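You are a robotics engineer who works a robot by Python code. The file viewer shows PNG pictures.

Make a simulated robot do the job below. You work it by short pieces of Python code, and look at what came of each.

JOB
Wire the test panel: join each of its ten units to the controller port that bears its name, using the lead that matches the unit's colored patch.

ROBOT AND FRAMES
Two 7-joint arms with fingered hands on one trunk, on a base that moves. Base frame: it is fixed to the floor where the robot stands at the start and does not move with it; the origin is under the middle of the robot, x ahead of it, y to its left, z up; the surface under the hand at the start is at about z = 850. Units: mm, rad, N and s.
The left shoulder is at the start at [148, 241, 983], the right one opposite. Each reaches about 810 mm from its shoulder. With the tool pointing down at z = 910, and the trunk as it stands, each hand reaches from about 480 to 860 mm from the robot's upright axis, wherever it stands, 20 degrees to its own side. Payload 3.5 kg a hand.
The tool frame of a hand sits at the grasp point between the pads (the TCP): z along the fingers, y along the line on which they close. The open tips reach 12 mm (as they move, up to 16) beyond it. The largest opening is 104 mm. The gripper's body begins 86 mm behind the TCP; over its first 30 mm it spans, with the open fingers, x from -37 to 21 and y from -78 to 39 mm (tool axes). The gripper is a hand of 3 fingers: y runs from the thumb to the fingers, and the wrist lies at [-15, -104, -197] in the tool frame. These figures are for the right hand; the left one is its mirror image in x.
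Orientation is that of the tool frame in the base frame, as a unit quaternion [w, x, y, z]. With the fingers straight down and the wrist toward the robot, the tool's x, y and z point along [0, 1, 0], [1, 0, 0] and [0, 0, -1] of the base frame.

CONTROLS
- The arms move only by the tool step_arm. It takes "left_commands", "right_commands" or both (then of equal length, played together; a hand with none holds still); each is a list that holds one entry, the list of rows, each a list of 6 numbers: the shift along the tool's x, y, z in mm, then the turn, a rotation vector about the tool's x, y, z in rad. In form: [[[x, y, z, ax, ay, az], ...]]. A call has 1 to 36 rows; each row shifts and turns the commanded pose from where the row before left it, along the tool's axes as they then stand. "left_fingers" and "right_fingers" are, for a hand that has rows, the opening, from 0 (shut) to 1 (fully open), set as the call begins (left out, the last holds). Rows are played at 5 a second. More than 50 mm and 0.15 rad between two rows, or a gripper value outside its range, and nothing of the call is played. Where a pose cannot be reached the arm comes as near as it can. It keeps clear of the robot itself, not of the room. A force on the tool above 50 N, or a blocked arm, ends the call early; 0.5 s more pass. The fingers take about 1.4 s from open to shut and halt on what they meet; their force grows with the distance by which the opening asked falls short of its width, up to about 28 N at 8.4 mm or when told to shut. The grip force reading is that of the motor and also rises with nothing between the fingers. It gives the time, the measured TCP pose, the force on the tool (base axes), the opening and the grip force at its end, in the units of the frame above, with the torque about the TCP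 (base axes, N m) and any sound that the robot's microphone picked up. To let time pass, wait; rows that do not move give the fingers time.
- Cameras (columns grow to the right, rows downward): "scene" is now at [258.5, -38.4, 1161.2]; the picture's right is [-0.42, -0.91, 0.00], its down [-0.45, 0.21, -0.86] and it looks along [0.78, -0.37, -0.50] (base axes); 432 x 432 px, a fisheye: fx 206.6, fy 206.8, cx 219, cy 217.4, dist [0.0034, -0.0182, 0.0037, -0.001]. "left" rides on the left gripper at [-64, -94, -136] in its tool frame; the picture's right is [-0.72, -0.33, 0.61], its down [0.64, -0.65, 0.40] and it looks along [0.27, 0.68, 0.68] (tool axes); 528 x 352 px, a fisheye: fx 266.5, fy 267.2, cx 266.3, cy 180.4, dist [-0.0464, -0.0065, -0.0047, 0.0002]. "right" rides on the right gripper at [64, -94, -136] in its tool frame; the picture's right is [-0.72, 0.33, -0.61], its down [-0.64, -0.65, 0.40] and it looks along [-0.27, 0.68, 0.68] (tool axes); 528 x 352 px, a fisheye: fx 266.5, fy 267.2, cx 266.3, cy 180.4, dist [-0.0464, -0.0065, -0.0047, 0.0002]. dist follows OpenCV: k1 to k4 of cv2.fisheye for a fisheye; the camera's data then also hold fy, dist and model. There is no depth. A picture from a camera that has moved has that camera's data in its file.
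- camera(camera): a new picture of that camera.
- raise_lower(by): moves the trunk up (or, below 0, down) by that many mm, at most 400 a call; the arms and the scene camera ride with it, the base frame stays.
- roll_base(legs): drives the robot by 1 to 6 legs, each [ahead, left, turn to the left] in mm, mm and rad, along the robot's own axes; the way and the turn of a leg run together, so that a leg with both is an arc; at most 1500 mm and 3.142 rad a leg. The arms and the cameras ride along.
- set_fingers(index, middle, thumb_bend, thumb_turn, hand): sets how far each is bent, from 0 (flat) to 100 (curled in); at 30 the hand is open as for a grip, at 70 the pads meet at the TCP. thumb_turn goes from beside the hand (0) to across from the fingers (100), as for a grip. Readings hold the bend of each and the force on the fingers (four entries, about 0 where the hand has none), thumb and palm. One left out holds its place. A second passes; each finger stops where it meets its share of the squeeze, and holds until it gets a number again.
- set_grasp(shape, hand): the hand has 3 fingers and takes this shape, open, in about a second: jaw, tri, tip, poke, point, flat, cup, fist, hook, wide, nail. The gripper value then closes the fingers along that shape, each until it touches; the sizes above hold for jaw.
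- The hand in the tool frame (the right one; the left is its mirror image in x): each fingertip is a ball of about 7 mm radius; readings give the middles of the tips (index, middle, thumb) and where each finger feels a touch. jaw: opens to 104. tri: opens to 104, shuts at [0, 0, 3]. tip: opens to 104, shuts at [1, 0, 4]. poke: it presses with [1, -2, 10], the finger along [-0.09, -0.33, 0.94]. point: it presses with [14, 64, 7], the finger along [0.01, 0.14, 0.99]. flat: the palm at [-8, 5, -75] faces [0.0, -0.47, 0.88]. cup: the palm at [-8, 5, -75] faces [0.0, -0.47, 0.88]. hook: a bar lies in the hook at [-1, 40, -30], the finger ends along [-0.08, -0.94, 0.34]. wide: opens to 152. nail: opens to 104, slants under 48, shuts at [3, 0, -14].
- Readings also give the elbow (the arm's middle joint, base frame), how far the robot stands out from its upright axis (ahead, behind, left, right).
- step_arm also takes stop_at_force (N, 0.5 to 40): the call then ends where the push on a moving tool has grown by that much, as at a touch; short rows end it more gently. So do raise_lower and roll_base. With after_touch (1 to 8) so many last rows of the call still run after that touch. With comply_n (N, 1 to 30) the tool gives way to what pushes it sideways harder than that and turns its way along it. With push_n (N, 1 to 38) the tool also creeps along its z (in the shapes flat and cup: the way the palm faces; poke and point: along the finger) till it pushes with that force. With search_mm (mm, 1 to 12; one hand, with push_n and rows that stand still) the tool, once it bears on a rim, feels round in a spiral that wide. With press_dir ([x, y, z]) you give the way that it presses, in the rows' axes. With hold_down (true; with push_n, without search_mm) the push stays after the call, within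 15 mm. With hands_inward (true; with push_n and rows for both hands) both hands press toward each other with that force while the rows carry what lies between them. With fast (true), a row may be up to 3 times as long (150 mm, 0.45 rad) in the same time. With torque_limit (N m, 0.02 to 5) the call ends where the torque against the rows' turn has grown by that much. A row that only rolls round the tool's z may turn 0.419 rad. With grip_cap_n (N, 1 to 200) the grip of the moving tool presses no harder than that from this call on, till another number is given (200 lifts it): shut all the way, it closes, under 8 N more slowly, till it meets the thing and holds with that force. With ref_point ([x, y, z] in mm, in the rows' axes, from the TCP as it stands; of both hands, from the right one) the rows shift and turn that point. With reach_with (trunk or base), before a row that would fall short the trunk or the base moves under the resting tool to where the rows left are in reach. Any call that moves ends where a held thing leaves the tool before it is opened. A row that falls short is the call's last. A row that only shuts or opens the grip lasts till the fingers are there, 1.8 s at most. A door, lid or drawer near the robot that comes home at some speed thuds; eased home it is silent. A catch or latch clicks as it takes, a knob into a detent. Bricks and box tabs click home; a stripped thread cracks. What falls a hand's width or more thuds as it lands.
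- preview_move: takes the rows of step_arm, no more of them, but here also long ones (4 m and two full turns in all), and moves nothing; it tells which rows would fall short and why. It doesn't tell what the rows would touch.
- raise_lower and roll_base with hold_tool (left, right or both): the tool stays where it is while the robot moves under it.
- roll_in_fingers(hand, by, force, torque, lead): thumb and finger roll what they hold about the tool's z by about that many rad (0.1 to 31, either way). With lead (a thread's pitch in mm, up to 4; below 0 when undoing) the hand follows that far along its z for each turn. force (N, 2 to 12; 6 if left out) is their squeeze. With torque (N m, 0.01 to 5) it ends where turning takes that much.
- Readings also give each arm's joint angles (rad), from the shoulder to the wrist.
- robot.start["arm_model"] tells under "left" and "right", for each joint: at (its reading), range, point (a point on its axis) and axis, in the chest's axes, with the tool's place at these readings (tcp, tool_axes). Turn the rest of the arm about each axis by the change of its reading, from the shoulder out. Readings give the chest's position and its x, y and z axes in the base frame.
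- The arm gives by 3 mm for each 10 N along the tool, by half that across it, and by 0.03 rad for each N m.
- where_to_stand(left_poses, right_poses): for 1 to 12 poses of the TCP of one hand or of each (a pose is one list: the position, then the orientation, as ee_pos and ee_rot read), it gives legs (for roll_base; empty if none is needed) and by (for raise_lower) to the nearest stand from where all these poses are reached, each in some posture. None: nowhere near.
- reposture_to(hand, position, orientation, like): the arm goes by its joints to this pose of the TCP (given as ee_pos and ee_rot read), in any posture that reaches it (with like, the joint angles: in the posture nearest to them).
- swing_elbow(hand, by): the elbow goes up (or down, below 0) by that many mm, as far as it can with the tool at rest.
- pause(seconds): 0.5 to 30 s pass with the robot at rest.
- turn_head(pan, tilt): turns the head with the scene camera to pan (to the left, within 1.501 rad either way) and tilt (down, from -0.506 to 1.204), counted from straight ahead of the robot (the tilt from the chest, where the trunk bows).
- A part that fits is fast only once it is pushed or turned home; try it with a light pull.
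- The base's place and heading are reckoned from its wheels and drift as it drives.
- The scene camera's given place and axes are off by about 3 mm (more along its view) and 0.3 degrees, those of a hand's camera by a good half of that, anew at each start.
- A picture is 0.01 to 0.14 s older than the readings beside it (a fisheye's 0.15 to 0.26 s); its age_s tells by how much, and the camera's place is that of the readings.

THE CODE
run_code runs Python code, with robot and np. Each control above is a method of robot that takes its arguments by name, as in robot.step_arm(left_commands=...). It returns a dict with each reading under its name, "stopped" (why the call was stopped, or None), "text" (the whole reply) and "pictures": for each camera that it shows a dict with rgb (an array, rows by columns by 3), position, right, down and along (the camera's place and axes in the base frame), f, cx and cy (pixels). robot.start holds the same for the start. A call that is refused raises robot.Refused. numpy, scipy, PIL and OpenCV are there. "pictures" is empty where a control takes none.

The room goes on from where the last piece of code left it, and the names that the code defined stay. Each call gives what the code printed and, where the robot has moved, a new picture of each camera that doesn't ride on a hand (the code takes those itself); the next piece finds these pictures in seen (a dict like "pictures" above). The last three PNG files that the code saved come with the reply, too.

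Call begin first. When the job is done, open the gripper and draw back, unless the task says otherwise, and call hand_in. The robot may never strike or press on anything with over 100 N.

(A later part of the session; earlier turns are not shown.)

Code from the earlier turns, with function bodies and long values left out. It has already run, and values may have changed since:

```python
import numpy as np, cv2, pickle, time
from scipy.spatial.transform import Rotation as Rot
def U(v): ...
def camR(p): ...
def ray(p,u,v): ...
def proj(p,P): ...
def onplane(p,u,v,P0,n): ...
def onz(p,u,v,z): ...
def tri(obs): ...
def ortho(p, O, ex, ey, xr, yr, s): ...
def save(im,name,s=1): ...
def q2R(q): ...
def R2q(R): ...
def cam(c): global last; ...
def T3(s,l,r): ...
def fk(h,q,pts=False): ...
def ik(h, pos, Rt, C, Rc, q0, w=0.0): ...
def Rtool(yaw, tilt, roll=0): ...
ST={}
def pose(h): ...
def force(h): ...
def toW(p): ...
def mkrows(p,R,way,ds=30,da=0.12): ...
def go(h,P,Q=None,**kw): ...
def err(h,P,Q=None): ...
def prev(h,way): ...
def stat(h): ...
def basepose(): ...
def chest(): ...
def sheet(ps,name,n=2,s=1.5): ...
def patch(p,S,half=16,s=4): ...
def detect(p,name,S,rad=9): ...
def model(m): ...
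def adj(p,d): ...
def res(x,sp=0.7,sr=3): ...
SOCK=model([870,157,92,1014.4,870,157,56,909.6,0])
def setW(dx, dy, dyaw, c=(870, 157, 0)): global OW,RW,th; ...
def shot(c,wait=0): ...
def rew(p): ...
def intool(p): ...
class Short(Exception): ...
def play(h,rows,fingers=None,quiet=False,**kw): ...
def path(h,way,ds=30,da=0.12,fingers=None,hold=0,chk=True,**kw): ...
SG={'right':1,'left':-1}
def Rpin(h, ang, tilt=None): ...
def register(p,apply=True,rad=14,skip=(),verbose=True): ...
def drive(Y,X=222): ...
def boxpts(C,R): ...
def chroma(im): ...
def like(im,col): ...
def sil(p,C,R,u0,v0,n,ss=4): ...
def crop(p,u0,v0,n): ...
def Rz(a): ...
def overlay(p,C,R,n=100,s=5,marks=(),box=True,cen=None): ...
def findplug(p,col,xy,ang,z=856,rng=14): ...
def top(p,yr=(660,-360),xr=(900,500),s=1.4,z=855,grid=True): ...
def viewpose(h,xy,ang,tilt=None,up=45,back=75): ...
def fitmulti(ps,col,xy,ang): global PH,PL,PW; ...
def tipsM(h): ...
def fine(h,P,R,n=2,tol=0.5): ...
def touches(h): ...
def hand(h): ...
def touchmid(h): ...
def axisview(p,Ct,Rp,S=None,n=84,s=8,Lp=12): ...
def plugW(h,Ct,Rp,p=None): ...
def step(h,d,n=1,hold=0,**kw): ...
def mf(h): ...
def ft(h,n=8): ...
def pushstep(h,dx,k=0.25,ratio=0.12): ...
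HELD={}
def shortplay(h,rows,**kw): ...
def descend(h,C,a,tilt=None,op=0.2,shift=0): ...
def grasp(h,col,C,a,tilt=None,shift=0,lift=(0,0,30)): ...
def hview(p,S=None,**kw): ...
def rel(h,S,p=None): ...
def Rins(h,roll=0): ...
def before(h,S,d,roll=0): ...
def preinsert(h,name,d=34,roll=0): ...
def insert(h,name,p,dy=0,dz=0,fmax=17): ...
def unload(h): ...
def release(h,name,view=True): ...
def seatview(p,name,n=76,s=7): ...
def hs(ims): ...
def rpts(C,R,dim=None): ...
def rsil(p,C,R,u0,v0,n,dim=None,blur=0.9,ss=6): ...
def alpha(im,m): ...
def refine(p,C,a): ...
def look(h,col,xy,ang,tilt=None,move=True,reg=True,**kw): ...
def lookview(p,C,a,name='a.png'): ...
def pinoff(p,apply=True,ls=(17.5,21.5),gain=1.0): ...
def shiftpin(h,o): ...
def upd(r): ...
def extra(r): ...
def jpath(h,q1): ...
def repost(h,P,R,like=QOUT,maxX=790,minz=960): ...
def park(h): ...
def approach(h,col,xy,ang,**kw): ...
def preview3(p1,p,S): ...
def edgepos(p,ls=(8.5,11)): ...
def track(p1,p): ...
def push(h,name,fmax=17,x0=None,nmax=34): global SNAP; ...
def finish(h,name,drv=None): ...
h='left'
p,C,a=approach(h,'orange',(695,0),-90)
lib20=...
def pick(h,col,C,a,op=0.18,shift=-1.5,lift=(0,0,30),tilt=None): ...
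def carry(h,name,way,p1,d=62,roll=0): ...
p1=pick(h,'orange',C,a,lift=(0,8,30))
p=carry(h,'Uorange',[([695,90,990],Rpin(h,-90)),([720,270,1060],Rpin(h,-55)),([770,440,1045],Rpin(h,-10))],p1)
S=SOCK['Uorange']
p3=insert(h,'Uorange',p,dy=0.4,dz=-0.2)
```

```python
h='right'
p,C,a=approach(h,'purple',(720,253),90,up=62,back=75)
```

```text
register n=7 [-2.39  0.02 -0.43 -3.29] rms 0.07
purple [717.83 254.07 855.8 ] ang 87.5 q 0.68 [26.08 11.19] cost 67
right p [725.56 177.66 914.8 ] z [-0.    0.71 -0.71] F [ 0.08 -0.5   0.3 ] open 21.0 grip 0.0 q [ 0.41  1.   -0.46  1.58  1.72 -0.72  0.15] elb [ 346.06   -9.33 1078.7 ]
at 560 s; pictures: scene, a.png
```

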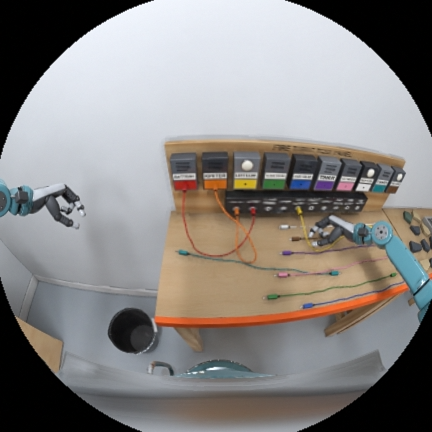

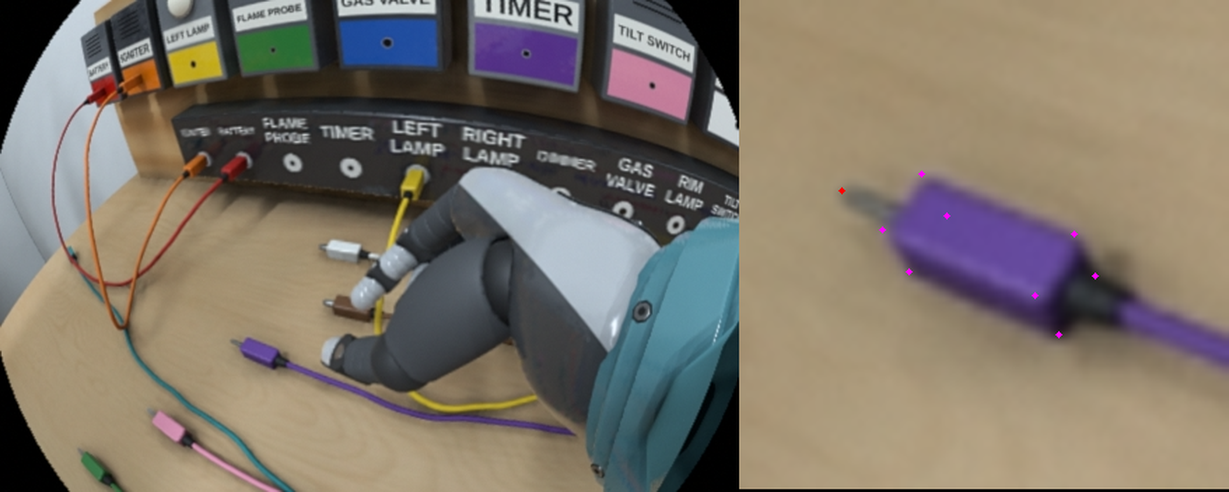

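```python
p1=pick(h,'purple',C,a)
p=carry(h,'Ppurple',[([665,290,915],Rpin(h,90)),([660,335,935],Rpin(h,85)),([750,265,945],Rpin(h,25))],p1)
```

```text
down: M-want [-0.36 -0.33 -0.39] F [-0.15  0.69  0.5 ] touch [None, None, [-4.8, -19.3, 12.0]] stopped
open 7.1 grip 12.5 tips [0.9, 11.3, 4.2] [1.4, -10.3, 2.9] touch [[1.0, 6.5, 3.6], None, [0.4, -6.0, 3.2]] ff [12.2, 0.0, 0.1, 0.0, 13.8, 0.0] F [0.77 0.5  1.3 ]
open 8.5 grip 12.6 tips [0.2, 9.9, 3.4] [1.9, -11.0, 3.2] touch [[1.0, 6.4, 3.2], None, [1.9, -6.0, 3.4]] ff [11.7, 0.0, 0.1, 0.0, 11.7, 0.0] F [ 0.62 -0.51  1.  ]
Ct [-0.99  0.2   6.61] touchmid [1.55 0.2  3.13]
pin offset -0.69 width 3.1
register n=8 [-0.04  0.01  0.68 -0.39] rms 0.13
register n=5 [-0.37 -0.21 -0.86 -2.05] rms 0.22
rel cam [-31.54   0.1   -2.28] arm [-32.82  -0.33  -2.5 ]
open 7.5 grip 12.1 tips [0.2, 9.9, 3.4] [2.5, -11.0, 3.5] touch [[1.6, 6.2, 3.7], None, [2.2, -5.7, 3.1]] ff [12.1, 0.0, 0.0, 0.0, 12.0, 0.0] F [ 0.61 -0.2  -0.8 ]
right p [833.21 241.43 912.1 ] z [ 0.71  0.   -0.71] F [ 0.61 -0.2  -0.8 ] open 7.5 grip 12.1 q [ 0.62  0.12 -0.55  1.49 -0.56 -1.57  2.23] elb [443.52 216.31 986.6 ]
in-hand shift -0.30
at 591 s; pictures: scene, a.png
```

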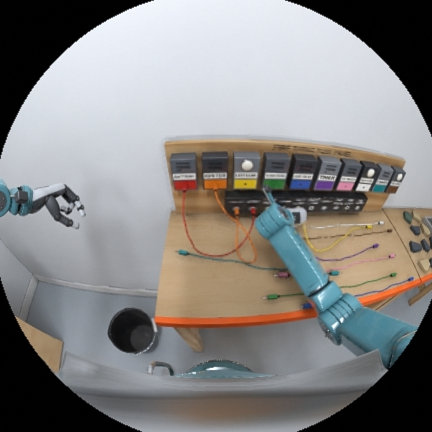

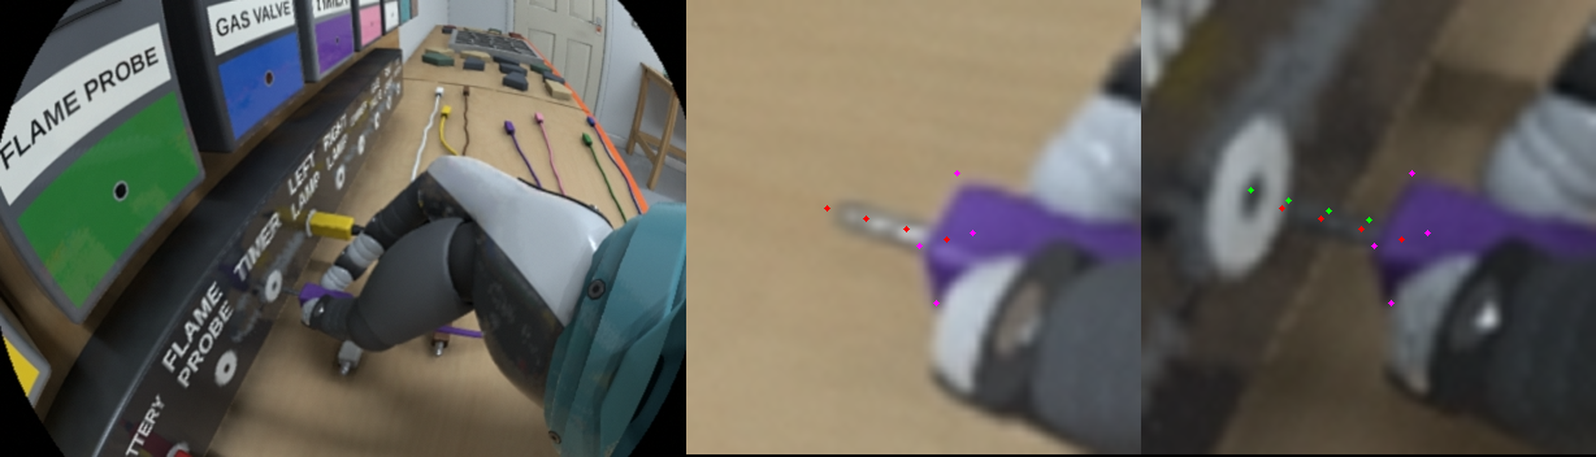

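```python
lib21=r'''
def insert(h,name,p,dy=0,dz=0,fmax=17):
    S=SOCK[name]; d=detect(p,name,S,4); Sp=S
    if d and d[1]>0.65: Sp=d[0]; print('hole seen at',(Sp-S)[1:],'%.2f'%d[1])
    e=rel(h,Sp,p); print('aim',e)
    step(h,[0,-e[1]+dy,-e[2]+dz],hold=1)
    n=int(-e[0]-18); r=step(h,[n,0,0],n,stop_at_force=3,quiet=True)
    upd(robot.pause(seconds=0.5)); x0=rel(h,S)[0]; print('touch' if r['stopped'] else 'no touch',rel(h,S),mf(h))
    return push(h,name,fmax,x0)
'''
exec(lib21)
S=SOCK['Ppurple']
p3=insert(h,'Ppurple',p); hand(h)
save(hview(p3,S,n=70,s=6),'b.png')
```

```text
hole seen at [ 0.3  -0.38] 0.78
aim [-31.54  -0.45  -1.74]
touch [-22.38   0.31   0.66] [-0.69 -0.48 -0.09]
  !! heard: snap 604.0
-21.0:3 -20.9:3 -18.6:3 -18.3:4 -18.0:5 -17.7:6 -17.8:8 -16.7:10 -13.9:9 -12.7:8 -11.7:9 -11.4:13 -11.2:15 -11.2:15
end [-11.19  -1.72   0.75] [-15.26   0.31   1.45] touchmid [ 1.05 -0.8   3.25]
open 7.1 grip 28.3 tips [1.2, 10.1, 3.3] [1.2, -11.0, 3.1] touch [[1.2, 6.3, 3.0], None, [0.9, -6.6, 3.3]] ff [26.3, 0.0, 0.0, 0.0, 26.6, 0.0] F [-15.2   -0.43   1.6 ]
at 609 s; pictures: scene, b.png
```

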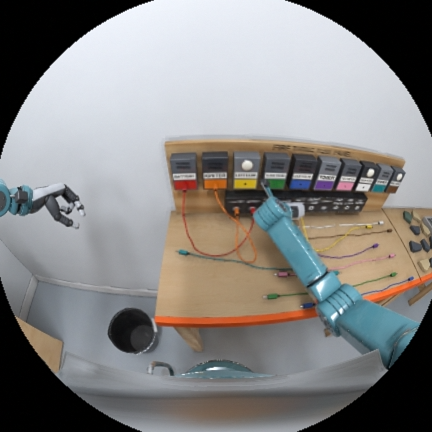

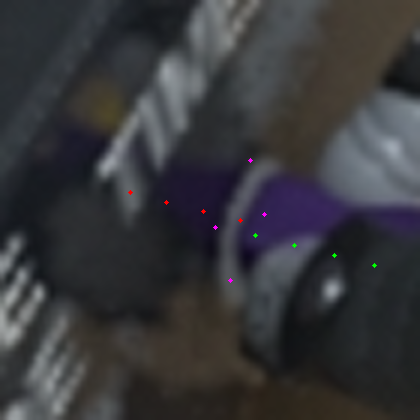

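```python
s_=finish(h,'Ppurple',drv=510)
p,C,a=approach(h,'green',(573,328),90)
```

```text
register n=4 [-0.89 -1.19 -0.53  4.12] rms 0.18
repost [ 0.79  1.48 -0.55  2.08  1.56 -0.96  0.69] err 0.0 Xmax 771 zmin 1038
base [221.33 513.82  -0.03]  
register: too few 1
green [574.09 330.04 855.8 ] ang 89.9 q 0.62 [25.67 10.89] cost 63
right p [575.05 255.52 900.6 ] z [-0.01  0.71 -0.71] F [ 0.6   0.11 -0.6 ] open 21.2 grip 0.1 q [ 0.29  1.47 -0.95  2.11  1.59 -0.05  0.45] elb [ 287.72  -30.14 1187.  ]
at 631 s; pictures: scene, t.png, b.png, a.png
```

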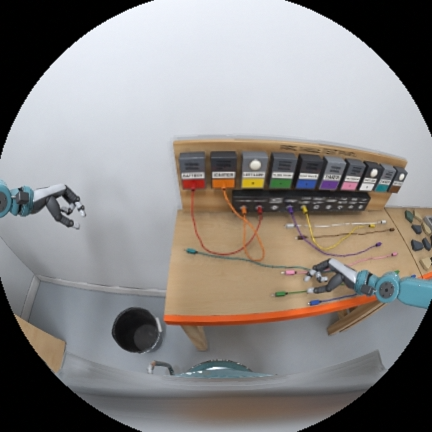

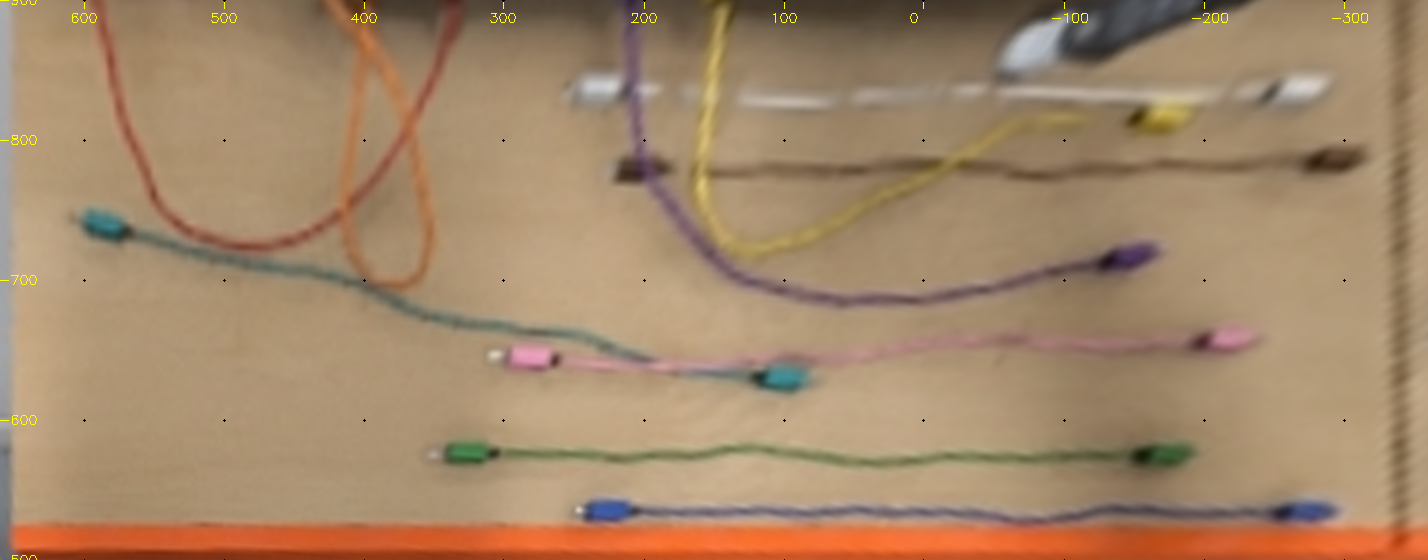

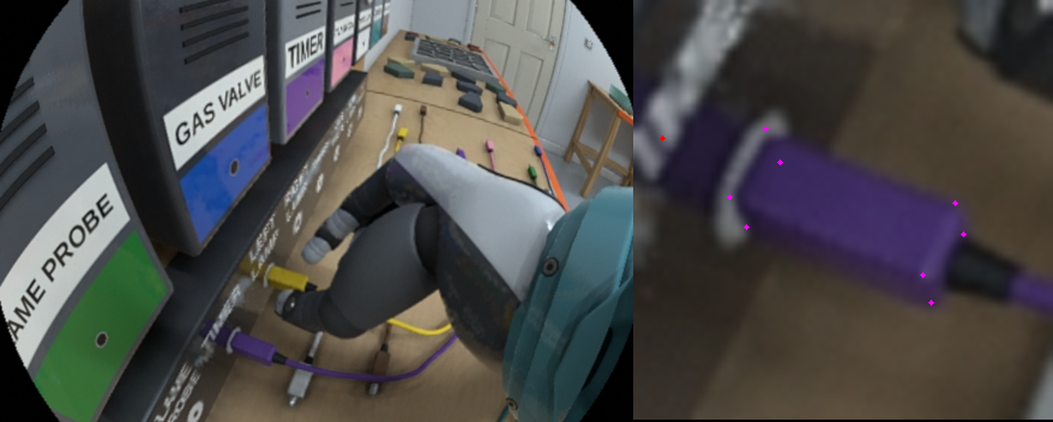

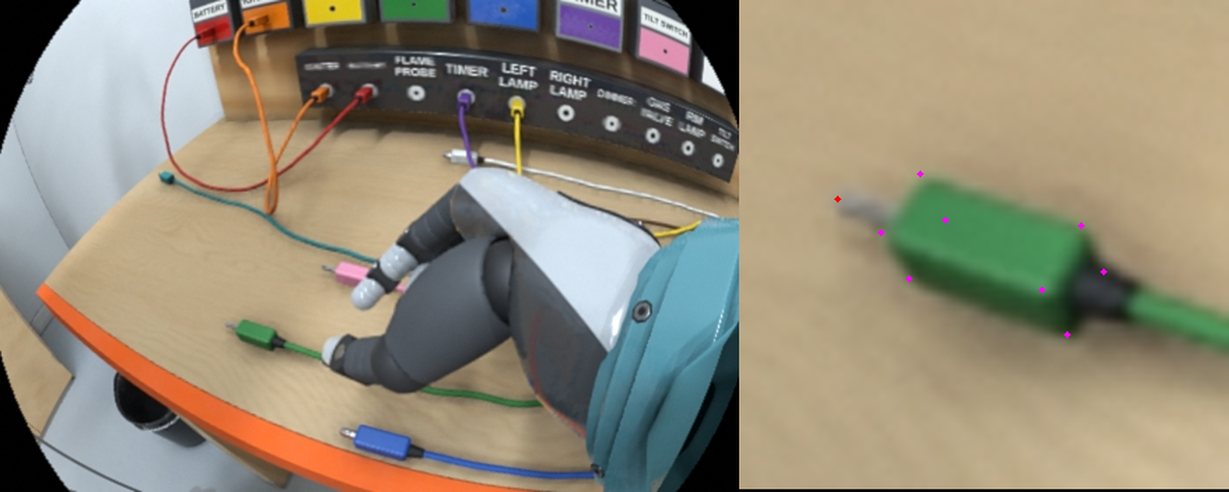

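```python
p1=pick(h,'green',C,a)
p=carry(h,'Pgreen',[([620,335,960],Rpin(h,88)),([690,310,970],Rpin(h,60)),([760,295,945],Rpin(h,15))],p1)
```

```text
down: M-want [ 1.74 -0.2  -0.61] F [0.41 0.04 0.6 ] touch [None, None, [-5.5, -18.8, 10.2]] stopped
open 6.5 grip 12.6 tips [1.5, 8.7, 4.0] [1.9, -12.2, 3.3] touch [[0.5, 4.7, 3.6], None, [1.1, -8.3, 3.7]] ff [13.0, 0.1, 0.1, 0.0, 14.3, 0.1] F [-0.05  0.73  1.5 ]
open 6.4 grip 12.8 tips [0.3, 8.4, 3.3] [1.9, -12.2, 3.3] touch [[1.2, 5.3, 4.1], None, [1.0, -6.9, 2.4]] ff [12.3, 0.0, 0.0, 0.0, 12.2, 0.0] F [ 0.59 -0.74 -0.3 ]
Ct [-0.99 -0.95  6.61] touchmid [ 1.23 -0.95  3.37]
pin offset 0.40 width 3.8
register n=7 [-0.01 -0.   -0.75 -0.08] rms 0.15
register n=5 [-1.75  0.38  0.52  3.25] rms 0.13
rel cam [-32.14  -1.23   0.57] arm [-31.37  -0.47   0.21]
open 5.6 grip 12.5 tips [0.3, 8.4, 3.3] [0.6, -12.4, 3.4] touch [[1.4, 4.7, 4.2], None, [0.8, -6.8, 3.4]] ff [12.3, 0.1, 0.0, 0.0, 12.3, 0.1] F [-0.55 -0.52 -0.7 ]
right p [834.64 295.29 915.4 ] z [ 0.71 -0.01 -0.71] F [-0.55 -0.52 -0.7 ] open 5.6 grip 12.5 q [ 0.65  0.05 -0.59  1.42 -0.61 -1.58  2.27] elb [446.98 262.58 990.1 ]
in-hand shift 0.10
at 659 s; pictures: scene, a.png
```

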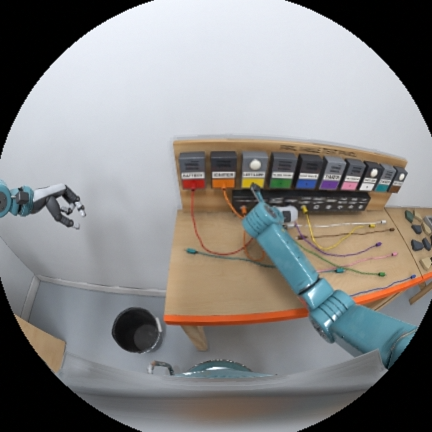

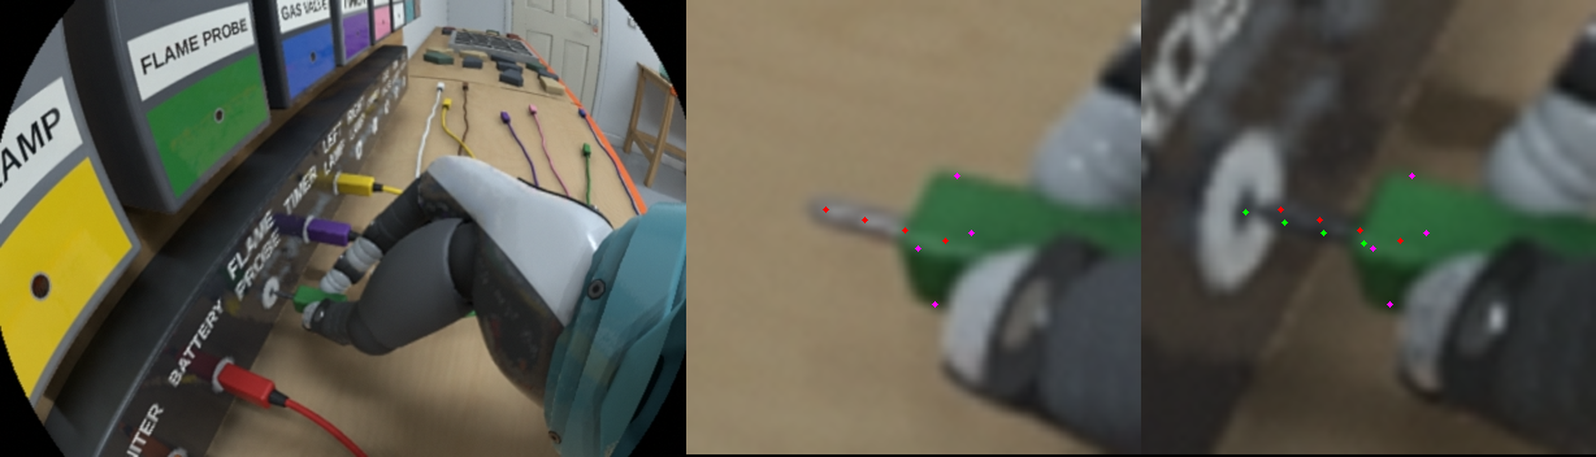

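```python
S=SOCK['Pgreen']; HELD[h]['Ct']=HELD[h]['Ct']+2.8*HELD[h]['Rp'][:,0]
p3=insert(h,'Pgreen',p); hand(h)
if SNAP: s_=finish(h,'Pgreen',drv=0)
else: save(hview(p3,S,n=70,s=6),'b.png')
```

```text
hole seen at [0.31 1.29] 0.75
aim [-29.34  -1.47  -0.78]
touch [-21.57   0.3    1.46] [-0.98 -0.5  -0.26]
  !! heard: snap 673.4
-21.0:2 -20.2:3 -19.4:3 -19.7:4 -16.5:6 -16.9:6 -16.7:8 -16.3:9 -14.6:10 -15.2:10 -13.3:8 -12.4:8 -12.1:9 -12.0:10 -11.8:13 -11.0:15 -10.9:15
end [-10.87   1.02  -0.65] [-14.74   0.68   2.27] touchmid [ 0.9  -1.1   3.35]
open 5.6 grip 27.6 tips [1.4, 7.5, 3.7] [1.2, -11.9, 1.7] touch [[0.9, 5.0, 4.7], None, [0.2, -7.1, 2.5]] ff [28.6, 0.0, 0.0, 0.0, 29.0, 0.0] F [-14.74  -0.2    2.3 ]
register: too few 1
repost [ 0.61  1.45 -0.36  2.09  1.53 -0.99  0.69] err 0.0 Xmax 771 zmin 1027
base [221.37   7.89  -0.04]
at 701 s; pictures: scene, t.png, b.png
```

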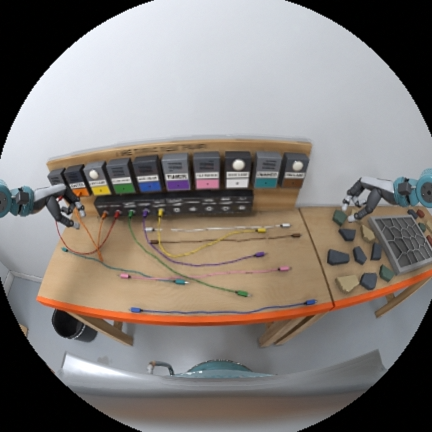

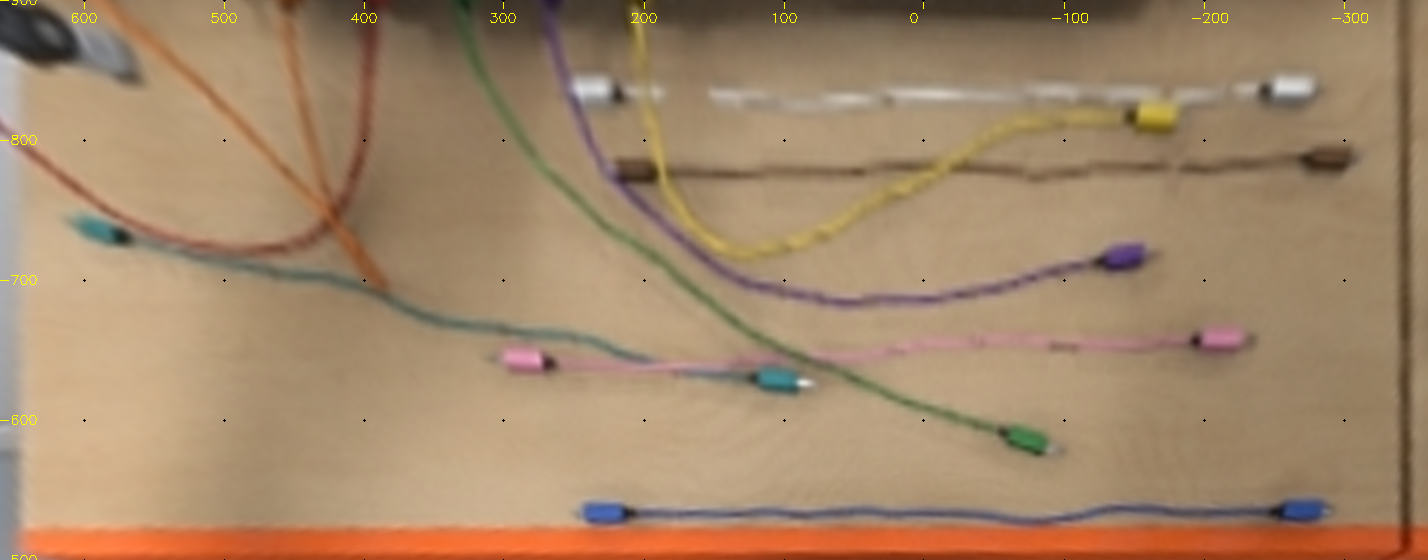

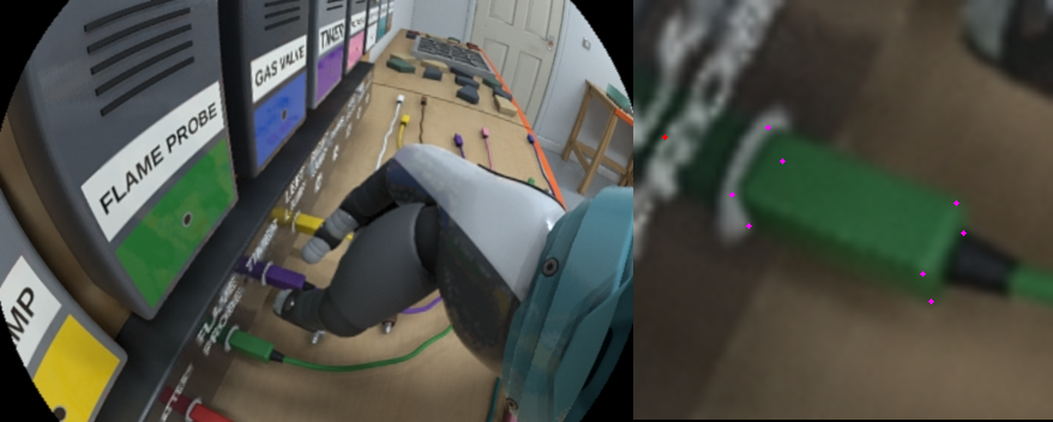

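```python
lib22=r'''
def drive(Y,X=222):
    bx,by,ba=basepose(); legs=[]
    if abs(ba)>0.02: legs.append([0,0,float(-ba)]); ba=0
    d=np.array([X-bx,Y-by]); c,s=np.cos(ba),np.sin(ba)
    legs.append([float(c*d[0]+s*d[1]),float(-s*d[0]+c*d[1]),0.0])
    r=upd(robot.roll_base(legs=legs))
    print('base',np.array(basepose()),r['stopped'] or '',extra(r))
    if r['stopped']: raise Short(r['stopped'])
'''
exec(lib22)
drive(-230); h='left'
p,C,a=approach(h,'white',(834,-262),-90,up=45,back=62)
```

```text
base [ 219.67 -237.08   -0.01]  
register n=2 [ 0.73 -4.89  0.41 -2.28] rms 0.03
white [ 828.66 -257.51  855.8 ] ang -89.9 q 0.89 [26.77 11.9 ] cost 98
left p [ 834.36 -194.04  903.2 ] z [ 0.05 -0.7  -0.71] F [-18.97  -1.48   5.3 ] open 20.2 grip 0.0 q [ 0.76  0.33 -0.7   1.32  0.84 -0.7   0.75] elb [ 477.74   83.63 1017.6 ]
at 709 s; pictures: scene, a.png
```

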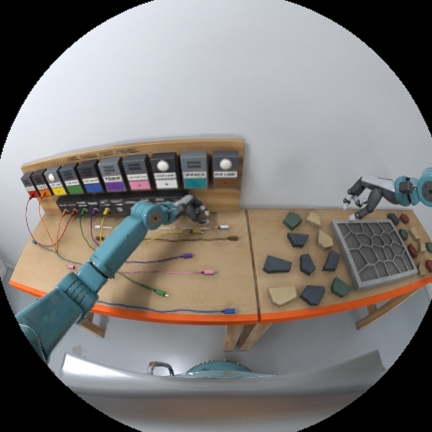

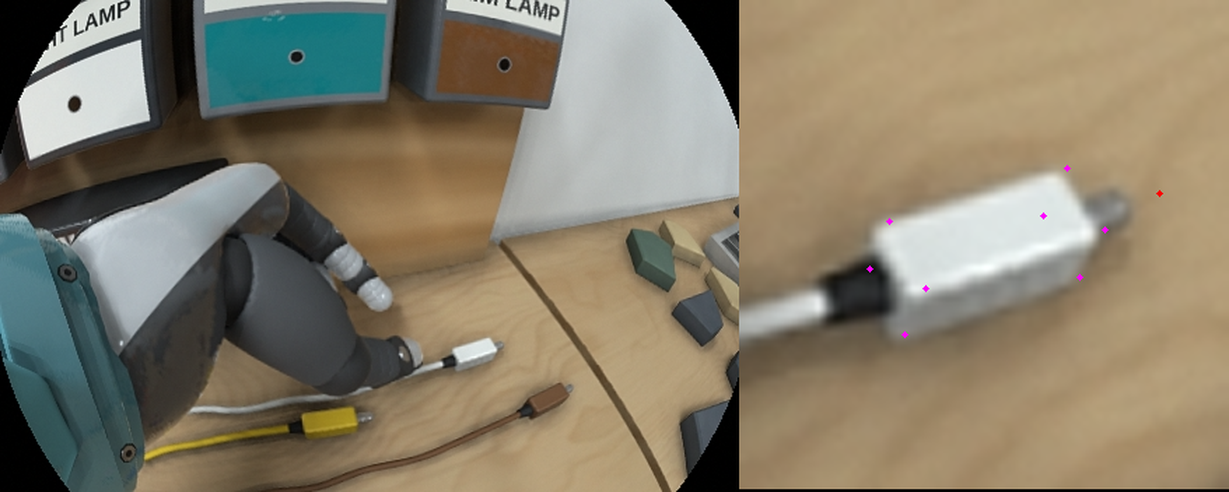

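```python
hand(h); print(ST['left_torque'])
step(h,[-22,0,0],3,hold=3); print(mf(h))
step(h,[0,-12,0],1,hold=3); print(mf(h))
p,C,a=look(h,'white',(829,-258),-90,move=False); stat(h); lookview(p,C,a)
```

```text
open 20.2 grip 0.0 tips [0.1, 17.1, 3.6] [0.7, -18.9, 2.5] touch [None, [9.9, 39.4, -74.6], None] ff [0.0, 20.5, 0.1, 0.0, 0.1, 0.1] F [-18.97  -1.48   5.3 ]
[-0.02, -1.24, 1.13]
[-0.09  0.14  0.27]
[ 0.07 -0.03  0.25]
register n=2 [ 2.16  1.54 -0.96 -3.57] rms 0.07
white [ 827.87 -256.65  855.8 ] ang -89.8 q 0.89 [26.81 11.79] cost 204
left p [ 814.07 -206.08  901.8 ] z [ 0.01 -0.71 -0.7 ] F [ 0.05 -0.41 -0.1 ] open 20.2 grip 0.0 q [ 0.73  0.34 -0.7   1.4   0.83 -0.75  0.79] elb [ 467.16   81.06 1014.6 ]
at 712 s; pictures: scene, a.png
```

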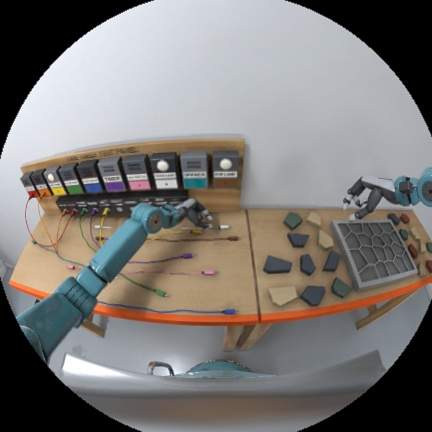

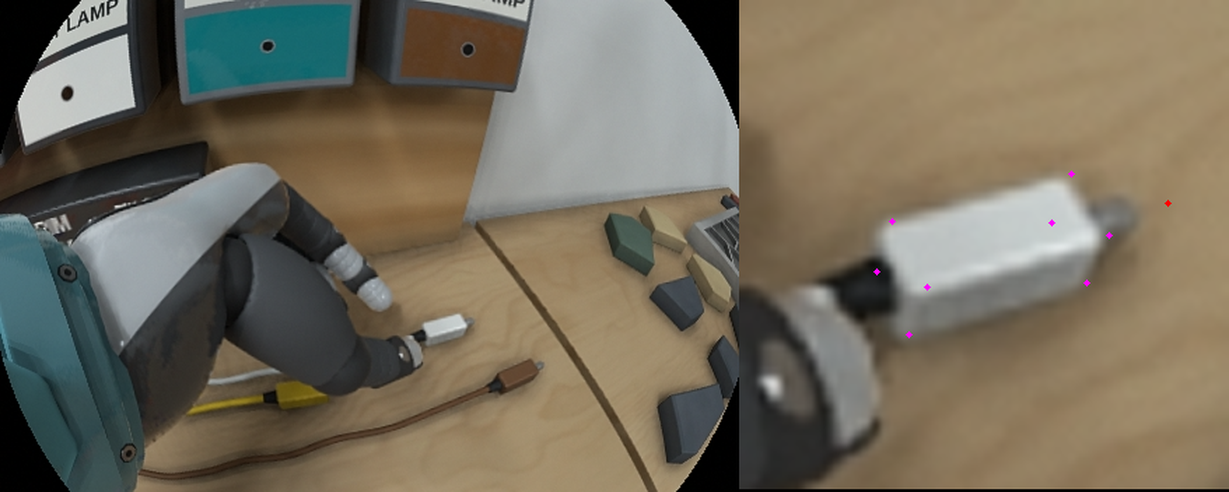

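```python
lib23=r'''
HP=np.array([(5,36,-35,8),(10,36,-60,8),(12,32,-80,9),(-10,33,-75,8),(-20,33,-50,8),(13,25,-90,9),(-28,25,-100,9),(13,-20,-116,9),(13,-70,-116,9),(-15,-104,-197,55),(-15,-70,-145,42),(66,-100,-143,24),(0,-35,-50,17),(0,14,3,8),(0,-14,3,8)],float)
BOX=[((870,-134,880),(930,448,968)),((870,-296,992),(930,610,1110)),((928,-335,850),(960,645,1152)),((945,-3000,0),(1200,3000,3000)),((520,-2000,800),(945,648,849))]
def clear(h,P,R):
    pts=HP[:,:3]*[SG[h],1,1]; W=P+pts@R.T; best=(1e9,None)
    for k,(lo,hi) in enumerate(BOX):
        d=np.linalg.norm(np.maximum(0,np.maximum(np.array(lo)-W,W-np.array(hi))),axis=1)-HP[:,3]
        if k==4: d[-2:]=99
        if d.min()<best[0]: best=(d.min(),(k,int(d.argmin())))
    return best
def path(h,way,ds=30,da=0.12,fingers=None,hold=0,chk=True,margin=3,**kw):
    p,R=pose(h); c0=clear(h,p,R)[0]; P_,R_=p.copy(),R.copy()
    for row in mkrows(p,R,way,10,0.05):
        P_=P_+R_@row[:3]; R_=R_@Rot.from_rotvec(row[3:]).as_matrix(); c=clear(h,P_,R_)
        if c[0]<min(margin,c0-1): raise Short('clearance %.0f %s at %s'%(c[0],c[1],P_))
    r=play(h,mkrows(p,R,way,ds,da)+[[0.]*6]*hold,fingers,**kw)
    if chk:
        e=np.linalg.norm(pose(h)[0]-way[-1][0])
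        if r['stopped'] or e>10 or np.linalg.norm(force(h))>5: stat(h); raise Short(f"{r['stopped']} off {e:.0f}")
    return r
def laydown(h,xy,ang,via=()):
    H=HELD[h]; R=Rz(ang)@H['Rp'].T; T=np.array([xy[0],xy[1],856.3])-R@H['Ct']
    path(h,list(via)+[(T+[0,0,12],R)],ds=12,da=0.08,stop_at_force=4)
    step(h,[0,0,-14],10,stop_at_force=2,quiet=True)
    shortplay(h,[[0]*6]*5,fingers=0.2); HELD.pop(h)
    p,R=pose(h); go(h,p+[0,0,25],R,ds=8)
'''
exec(lib23)
print(clear(h,np.array([834.4,-194,903.]),Rpin(h,-90)))
p1=pick(h,'white',C,a,lift=(0,0,14))
laydown(h,(873,-283),-75)
p,R=pose(h); go(h,[790,-270,930],Rpin(h,-85),ds=15)
p,C,a=look(h,'yellow',(812,-160),-90,move=False) if False else (None,None,None)
pp=shot(h,0.5); s_=shot('scene'); save(top(s_),'t.png'); save(pp['rgb'],'a.png',1.4)
```

```text
(np.float64(-5.399999999999977), (0, 3))
down: M-want [-0.39 -0.95  0.73] F [-1.05 -0.61  0.8 ] touch [None, None, [4.8, -18.4, 12.4]] stopped
open 5.5 grip 12.9 tips [-1.7, 10.4, 4.3] [-0.4, -11.8, 2.1] touch [[-1.4, 5.6, 4.8], None, [-1.3, -6.2, 3.8]] ff [12.6, 0.0, 0.0, 0.0, 14.2, 0.1] F [ 0.35 -0.94  1.  ]
open 5.3 grip 13.2 tips [-1.7, 10.4, 4.3] [-1.4, -11.5, 2.7] touch [[-2.3, 6.0, 4.1], None, [-1.3, -6.3, 3.4]] ff [13.1, 0.0, 0.0, 0.0, 13.1, 0.0] F [ 0.06  0.13 -0.2 ]
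Ct [0.99 0.12 6.61] touchmid [-1.88  0.12  3.72]
pin offset 0.85 width 4.5
at 733 s; pictures: scene, t.png, a.png
```

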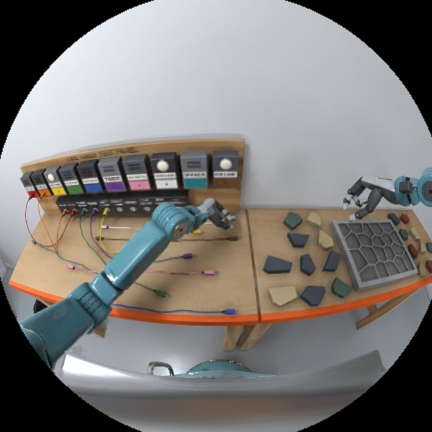

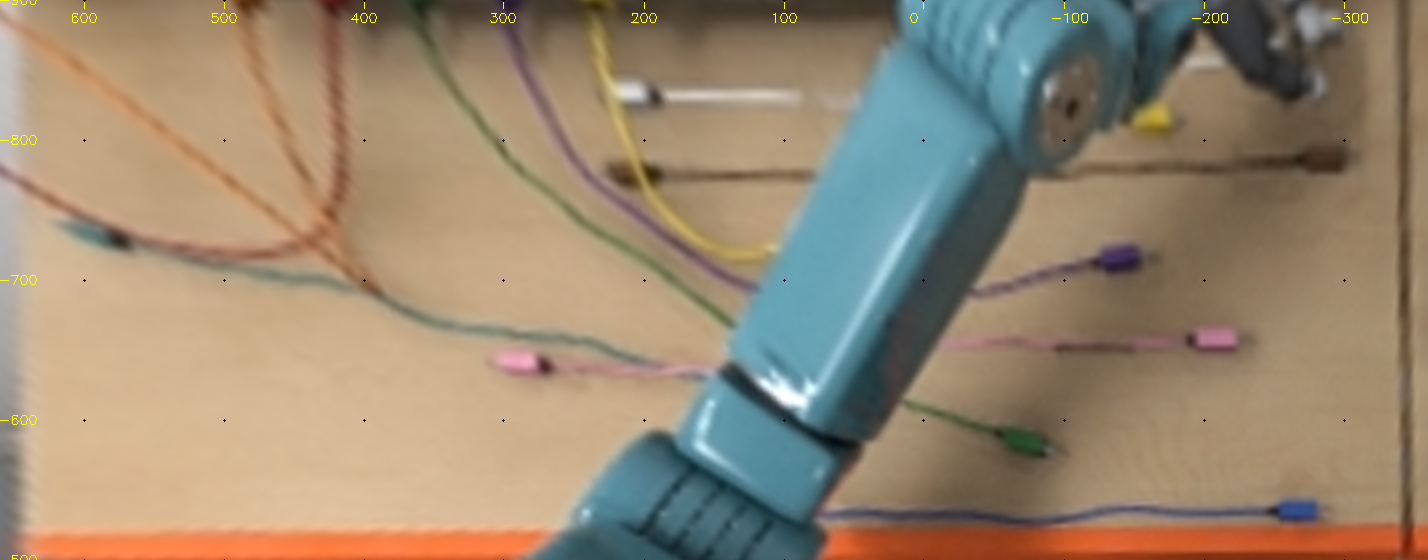

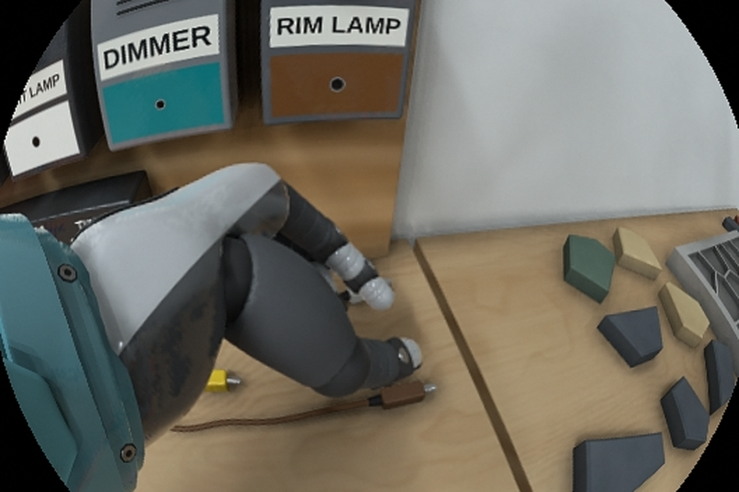

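```python
go(h,[760,-230,1010],Rpin(h,-90))
drive(-70)
go(h,[790,-85,960],Rpin(h,-90))
go(h,[798,-85,901],Rpin(h,-90),hold=2)
p,C,a=look(h,'yellow',(812,-160),-90,move=False); stat(h); lookview(p,C,a)
```

```text
base [220.67 -70.79   0.01]  
register n=4 [-0.74  1.47  0.04  4.84] rms 0.03
yellow [ 809.2  -162.16  855.8 ] ang -95.2 q 0.83 [25.76 11.52] cost 74
left p [797.91 -84.31 899.5 ] z [ 0.   -0.71 -0.71] F [-0.42  0.27 -0.1 ] open 19.8 grip 0.1 q [ 0.72  0.27 -0.76  1.44  0.68 -0.76  0.93] elb [ 468.32  232.13 1006.7 ]
at 739 s; pictures: scene, a.png
```

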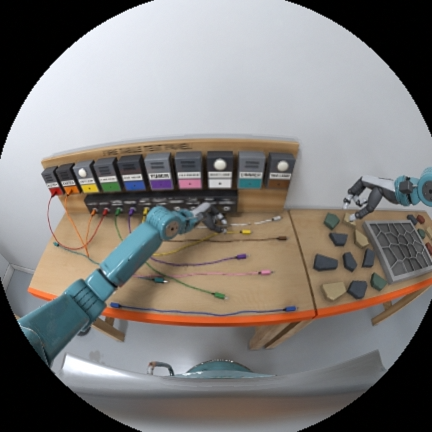

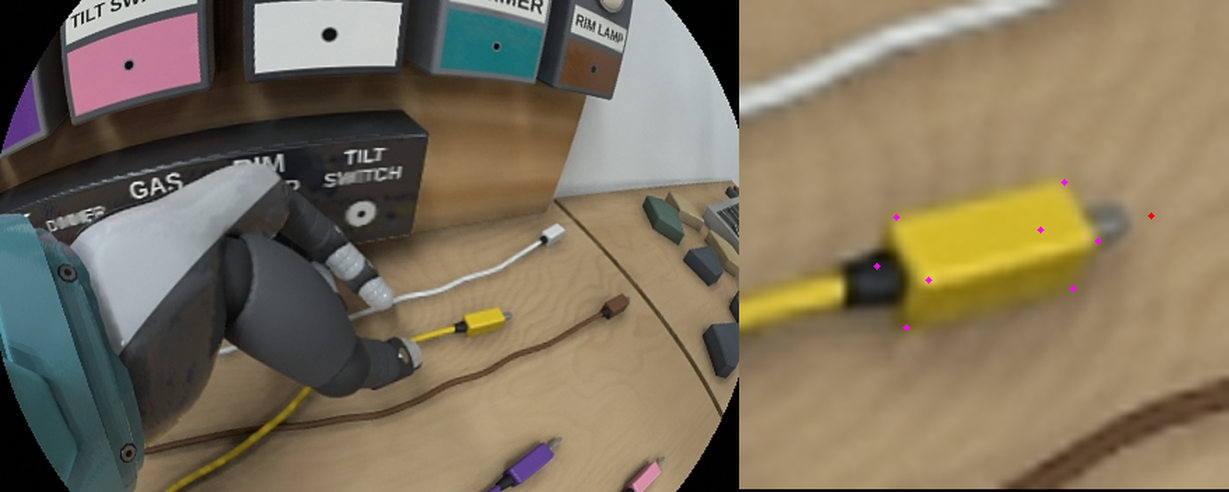

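```python
p1=pick(h,'yellow',C,a)
p=carry(h,'Uyellow',[([770,-80,980],Rpin(h,-90)),([730,90,1080],Rpin(h,-70)),([735,270,1075],Rpin(h,-35)),([775,370,1045],Rpin(h,-8))],p1)
```

```text
down: M-want [-2.1  -0.54  0.87] F [-0.09 -0.03  0.2 ] touch None stopped
open 9.4 grip 13.0 tips [-1.8, 10.9, 3.9] [0.0, -9.6, 3.1] touch [[-1.4, 7.1, 4.6], None, [-1.5, -4.3, 3.0]] ff [11.2, 0.0, 0.0, 0.1, 11.5, 0.0] F [ 0.28 -0.75  0.2 ]
open 10.1 grip 12.1 tips [-1.8, 10.9, 3.9] [-1.3, -11.0, 3.1] touch [[-1.5, 6.8, 3.6], None, [-1.7, -4.8, 3.9]] ff [11.2, 0.1, 0.1, 0.1, 11.2, 0.0] F [-0.62 -0.34  0.1 ]
Ct [0.99 0.73 6.61] touchmid [-1.37  0.73  2.77]
pin offset -0.43 width 4.3
register: too few 1
register: too few 1
register: too few 1
rel cam [-33.46  -0.4    1.73] arm [-33.88  -1.05   0.87]
open 9.5 grip 13.1 tips [-1.8, 10.9, 3.9] [-1.3, -11.0, 3.1] touch [[-2.1, 6.5, 3.3], None, [-1.7, -4.1, 3.3]] ff [10.9, 0.0, 0.0, 0.0, 11.0, 0.1] F [ 1.16  0.32 -0.8 ]
left p [ 832.13  384.88 1020.4 ] z [ 0.71 -0.   -0.71] F [ 1.16  0.32 -0.8 ] open 9.5 grip 13.1 q [ 0.65  0.63 -0.24  1.7  -0.07 -1.52  1.96] elb [ 433.8   342.08 1033.9 ]
in-hand shift -0.40
at 782 s; pictures: scene, a.png
```

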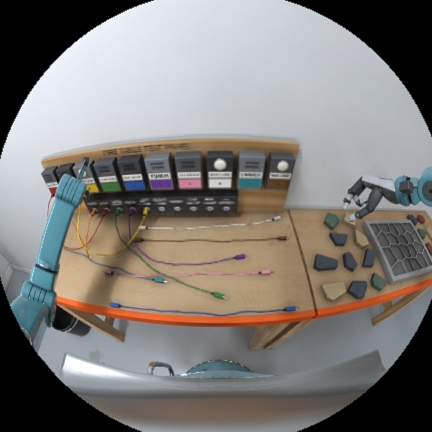

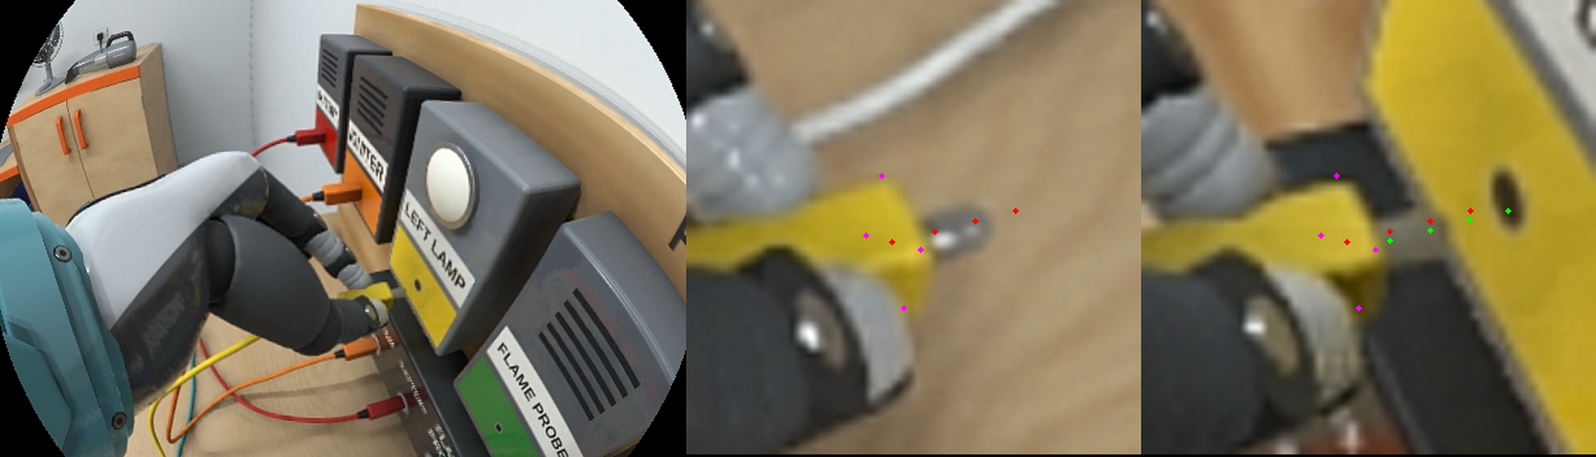

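```python
S=SOCK['Uyellow']; shiftpin(h,1.2); pinoff(p,ls=(16.5,19.5),apply=False)
d=detect(p,'Uyellow',S,5); print(d[0]-S,d[1],HELD[h]['Ct'],rel(h,d[0],p))
save(hview(p,d[0],n=60,s=7),'b.png')
```

```text
pin offset -0.09 width 7.1
[0.   0.79 0.96] 0.9544638395309448 [1.14 0.43 6.76] [-33.46  -1.85   0.32]
at 782 s; pictures: b.png
```

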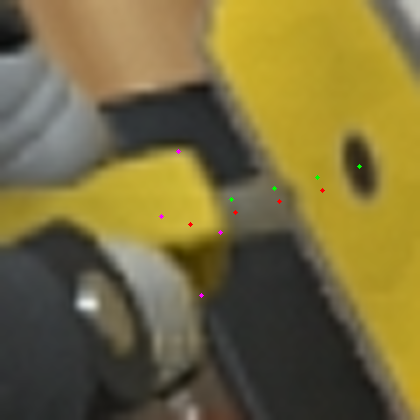

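```python
p3=insert(h,'Uyellow',p); hand(h)
if SNAP: s_=finish(h,'Uyellow',drv=50)
else: save(hview(p3,S,n=70,s=6),'b.png')
```

```text
hole seen at [0.79 0.96] 0.95
aim [-33.46  -1.85   0.32]
touch [-22.79  -1.15  -0.87] [-0.4  -0.37  0.35]
  !! heard: snap 797.4
-21.9:2 -20.3:3 -20.6:4 -19.2:5 -18.3:7 -17.0:8 -15.8:9 -16.6:10 -16.2:12 -12.7:9 -12.6:10 -12.4:12 -12.4:12 -12.2:15 -12.1:15
end [-12.13   0.19  -0.11] [-15.14  -0.62   0.87] touchmid [-0.65  0.8   2.4 ]
open 8.0 grip 28.4 tips [-1.2, 11.1, 3.2] [-0.4, -9.5, 2.4] touch [[-1.0, 6.8, 3.0], None, [-0.1, -5.3, 2.4]] ff [26.5, 0.1, 0.1, 0.0, 27.6, 0.1] F [-15.53  -0.08   1.2 ]
register: too few 0
repost [ 0.54  1.64 -0.38  2.11  1.66 -0.82  0.66] err 0.0 Xmax 764 zmin 1088
base [225.02  46.58   0.  ]
at 820 s; pictures: scene, t.png, b.png
```

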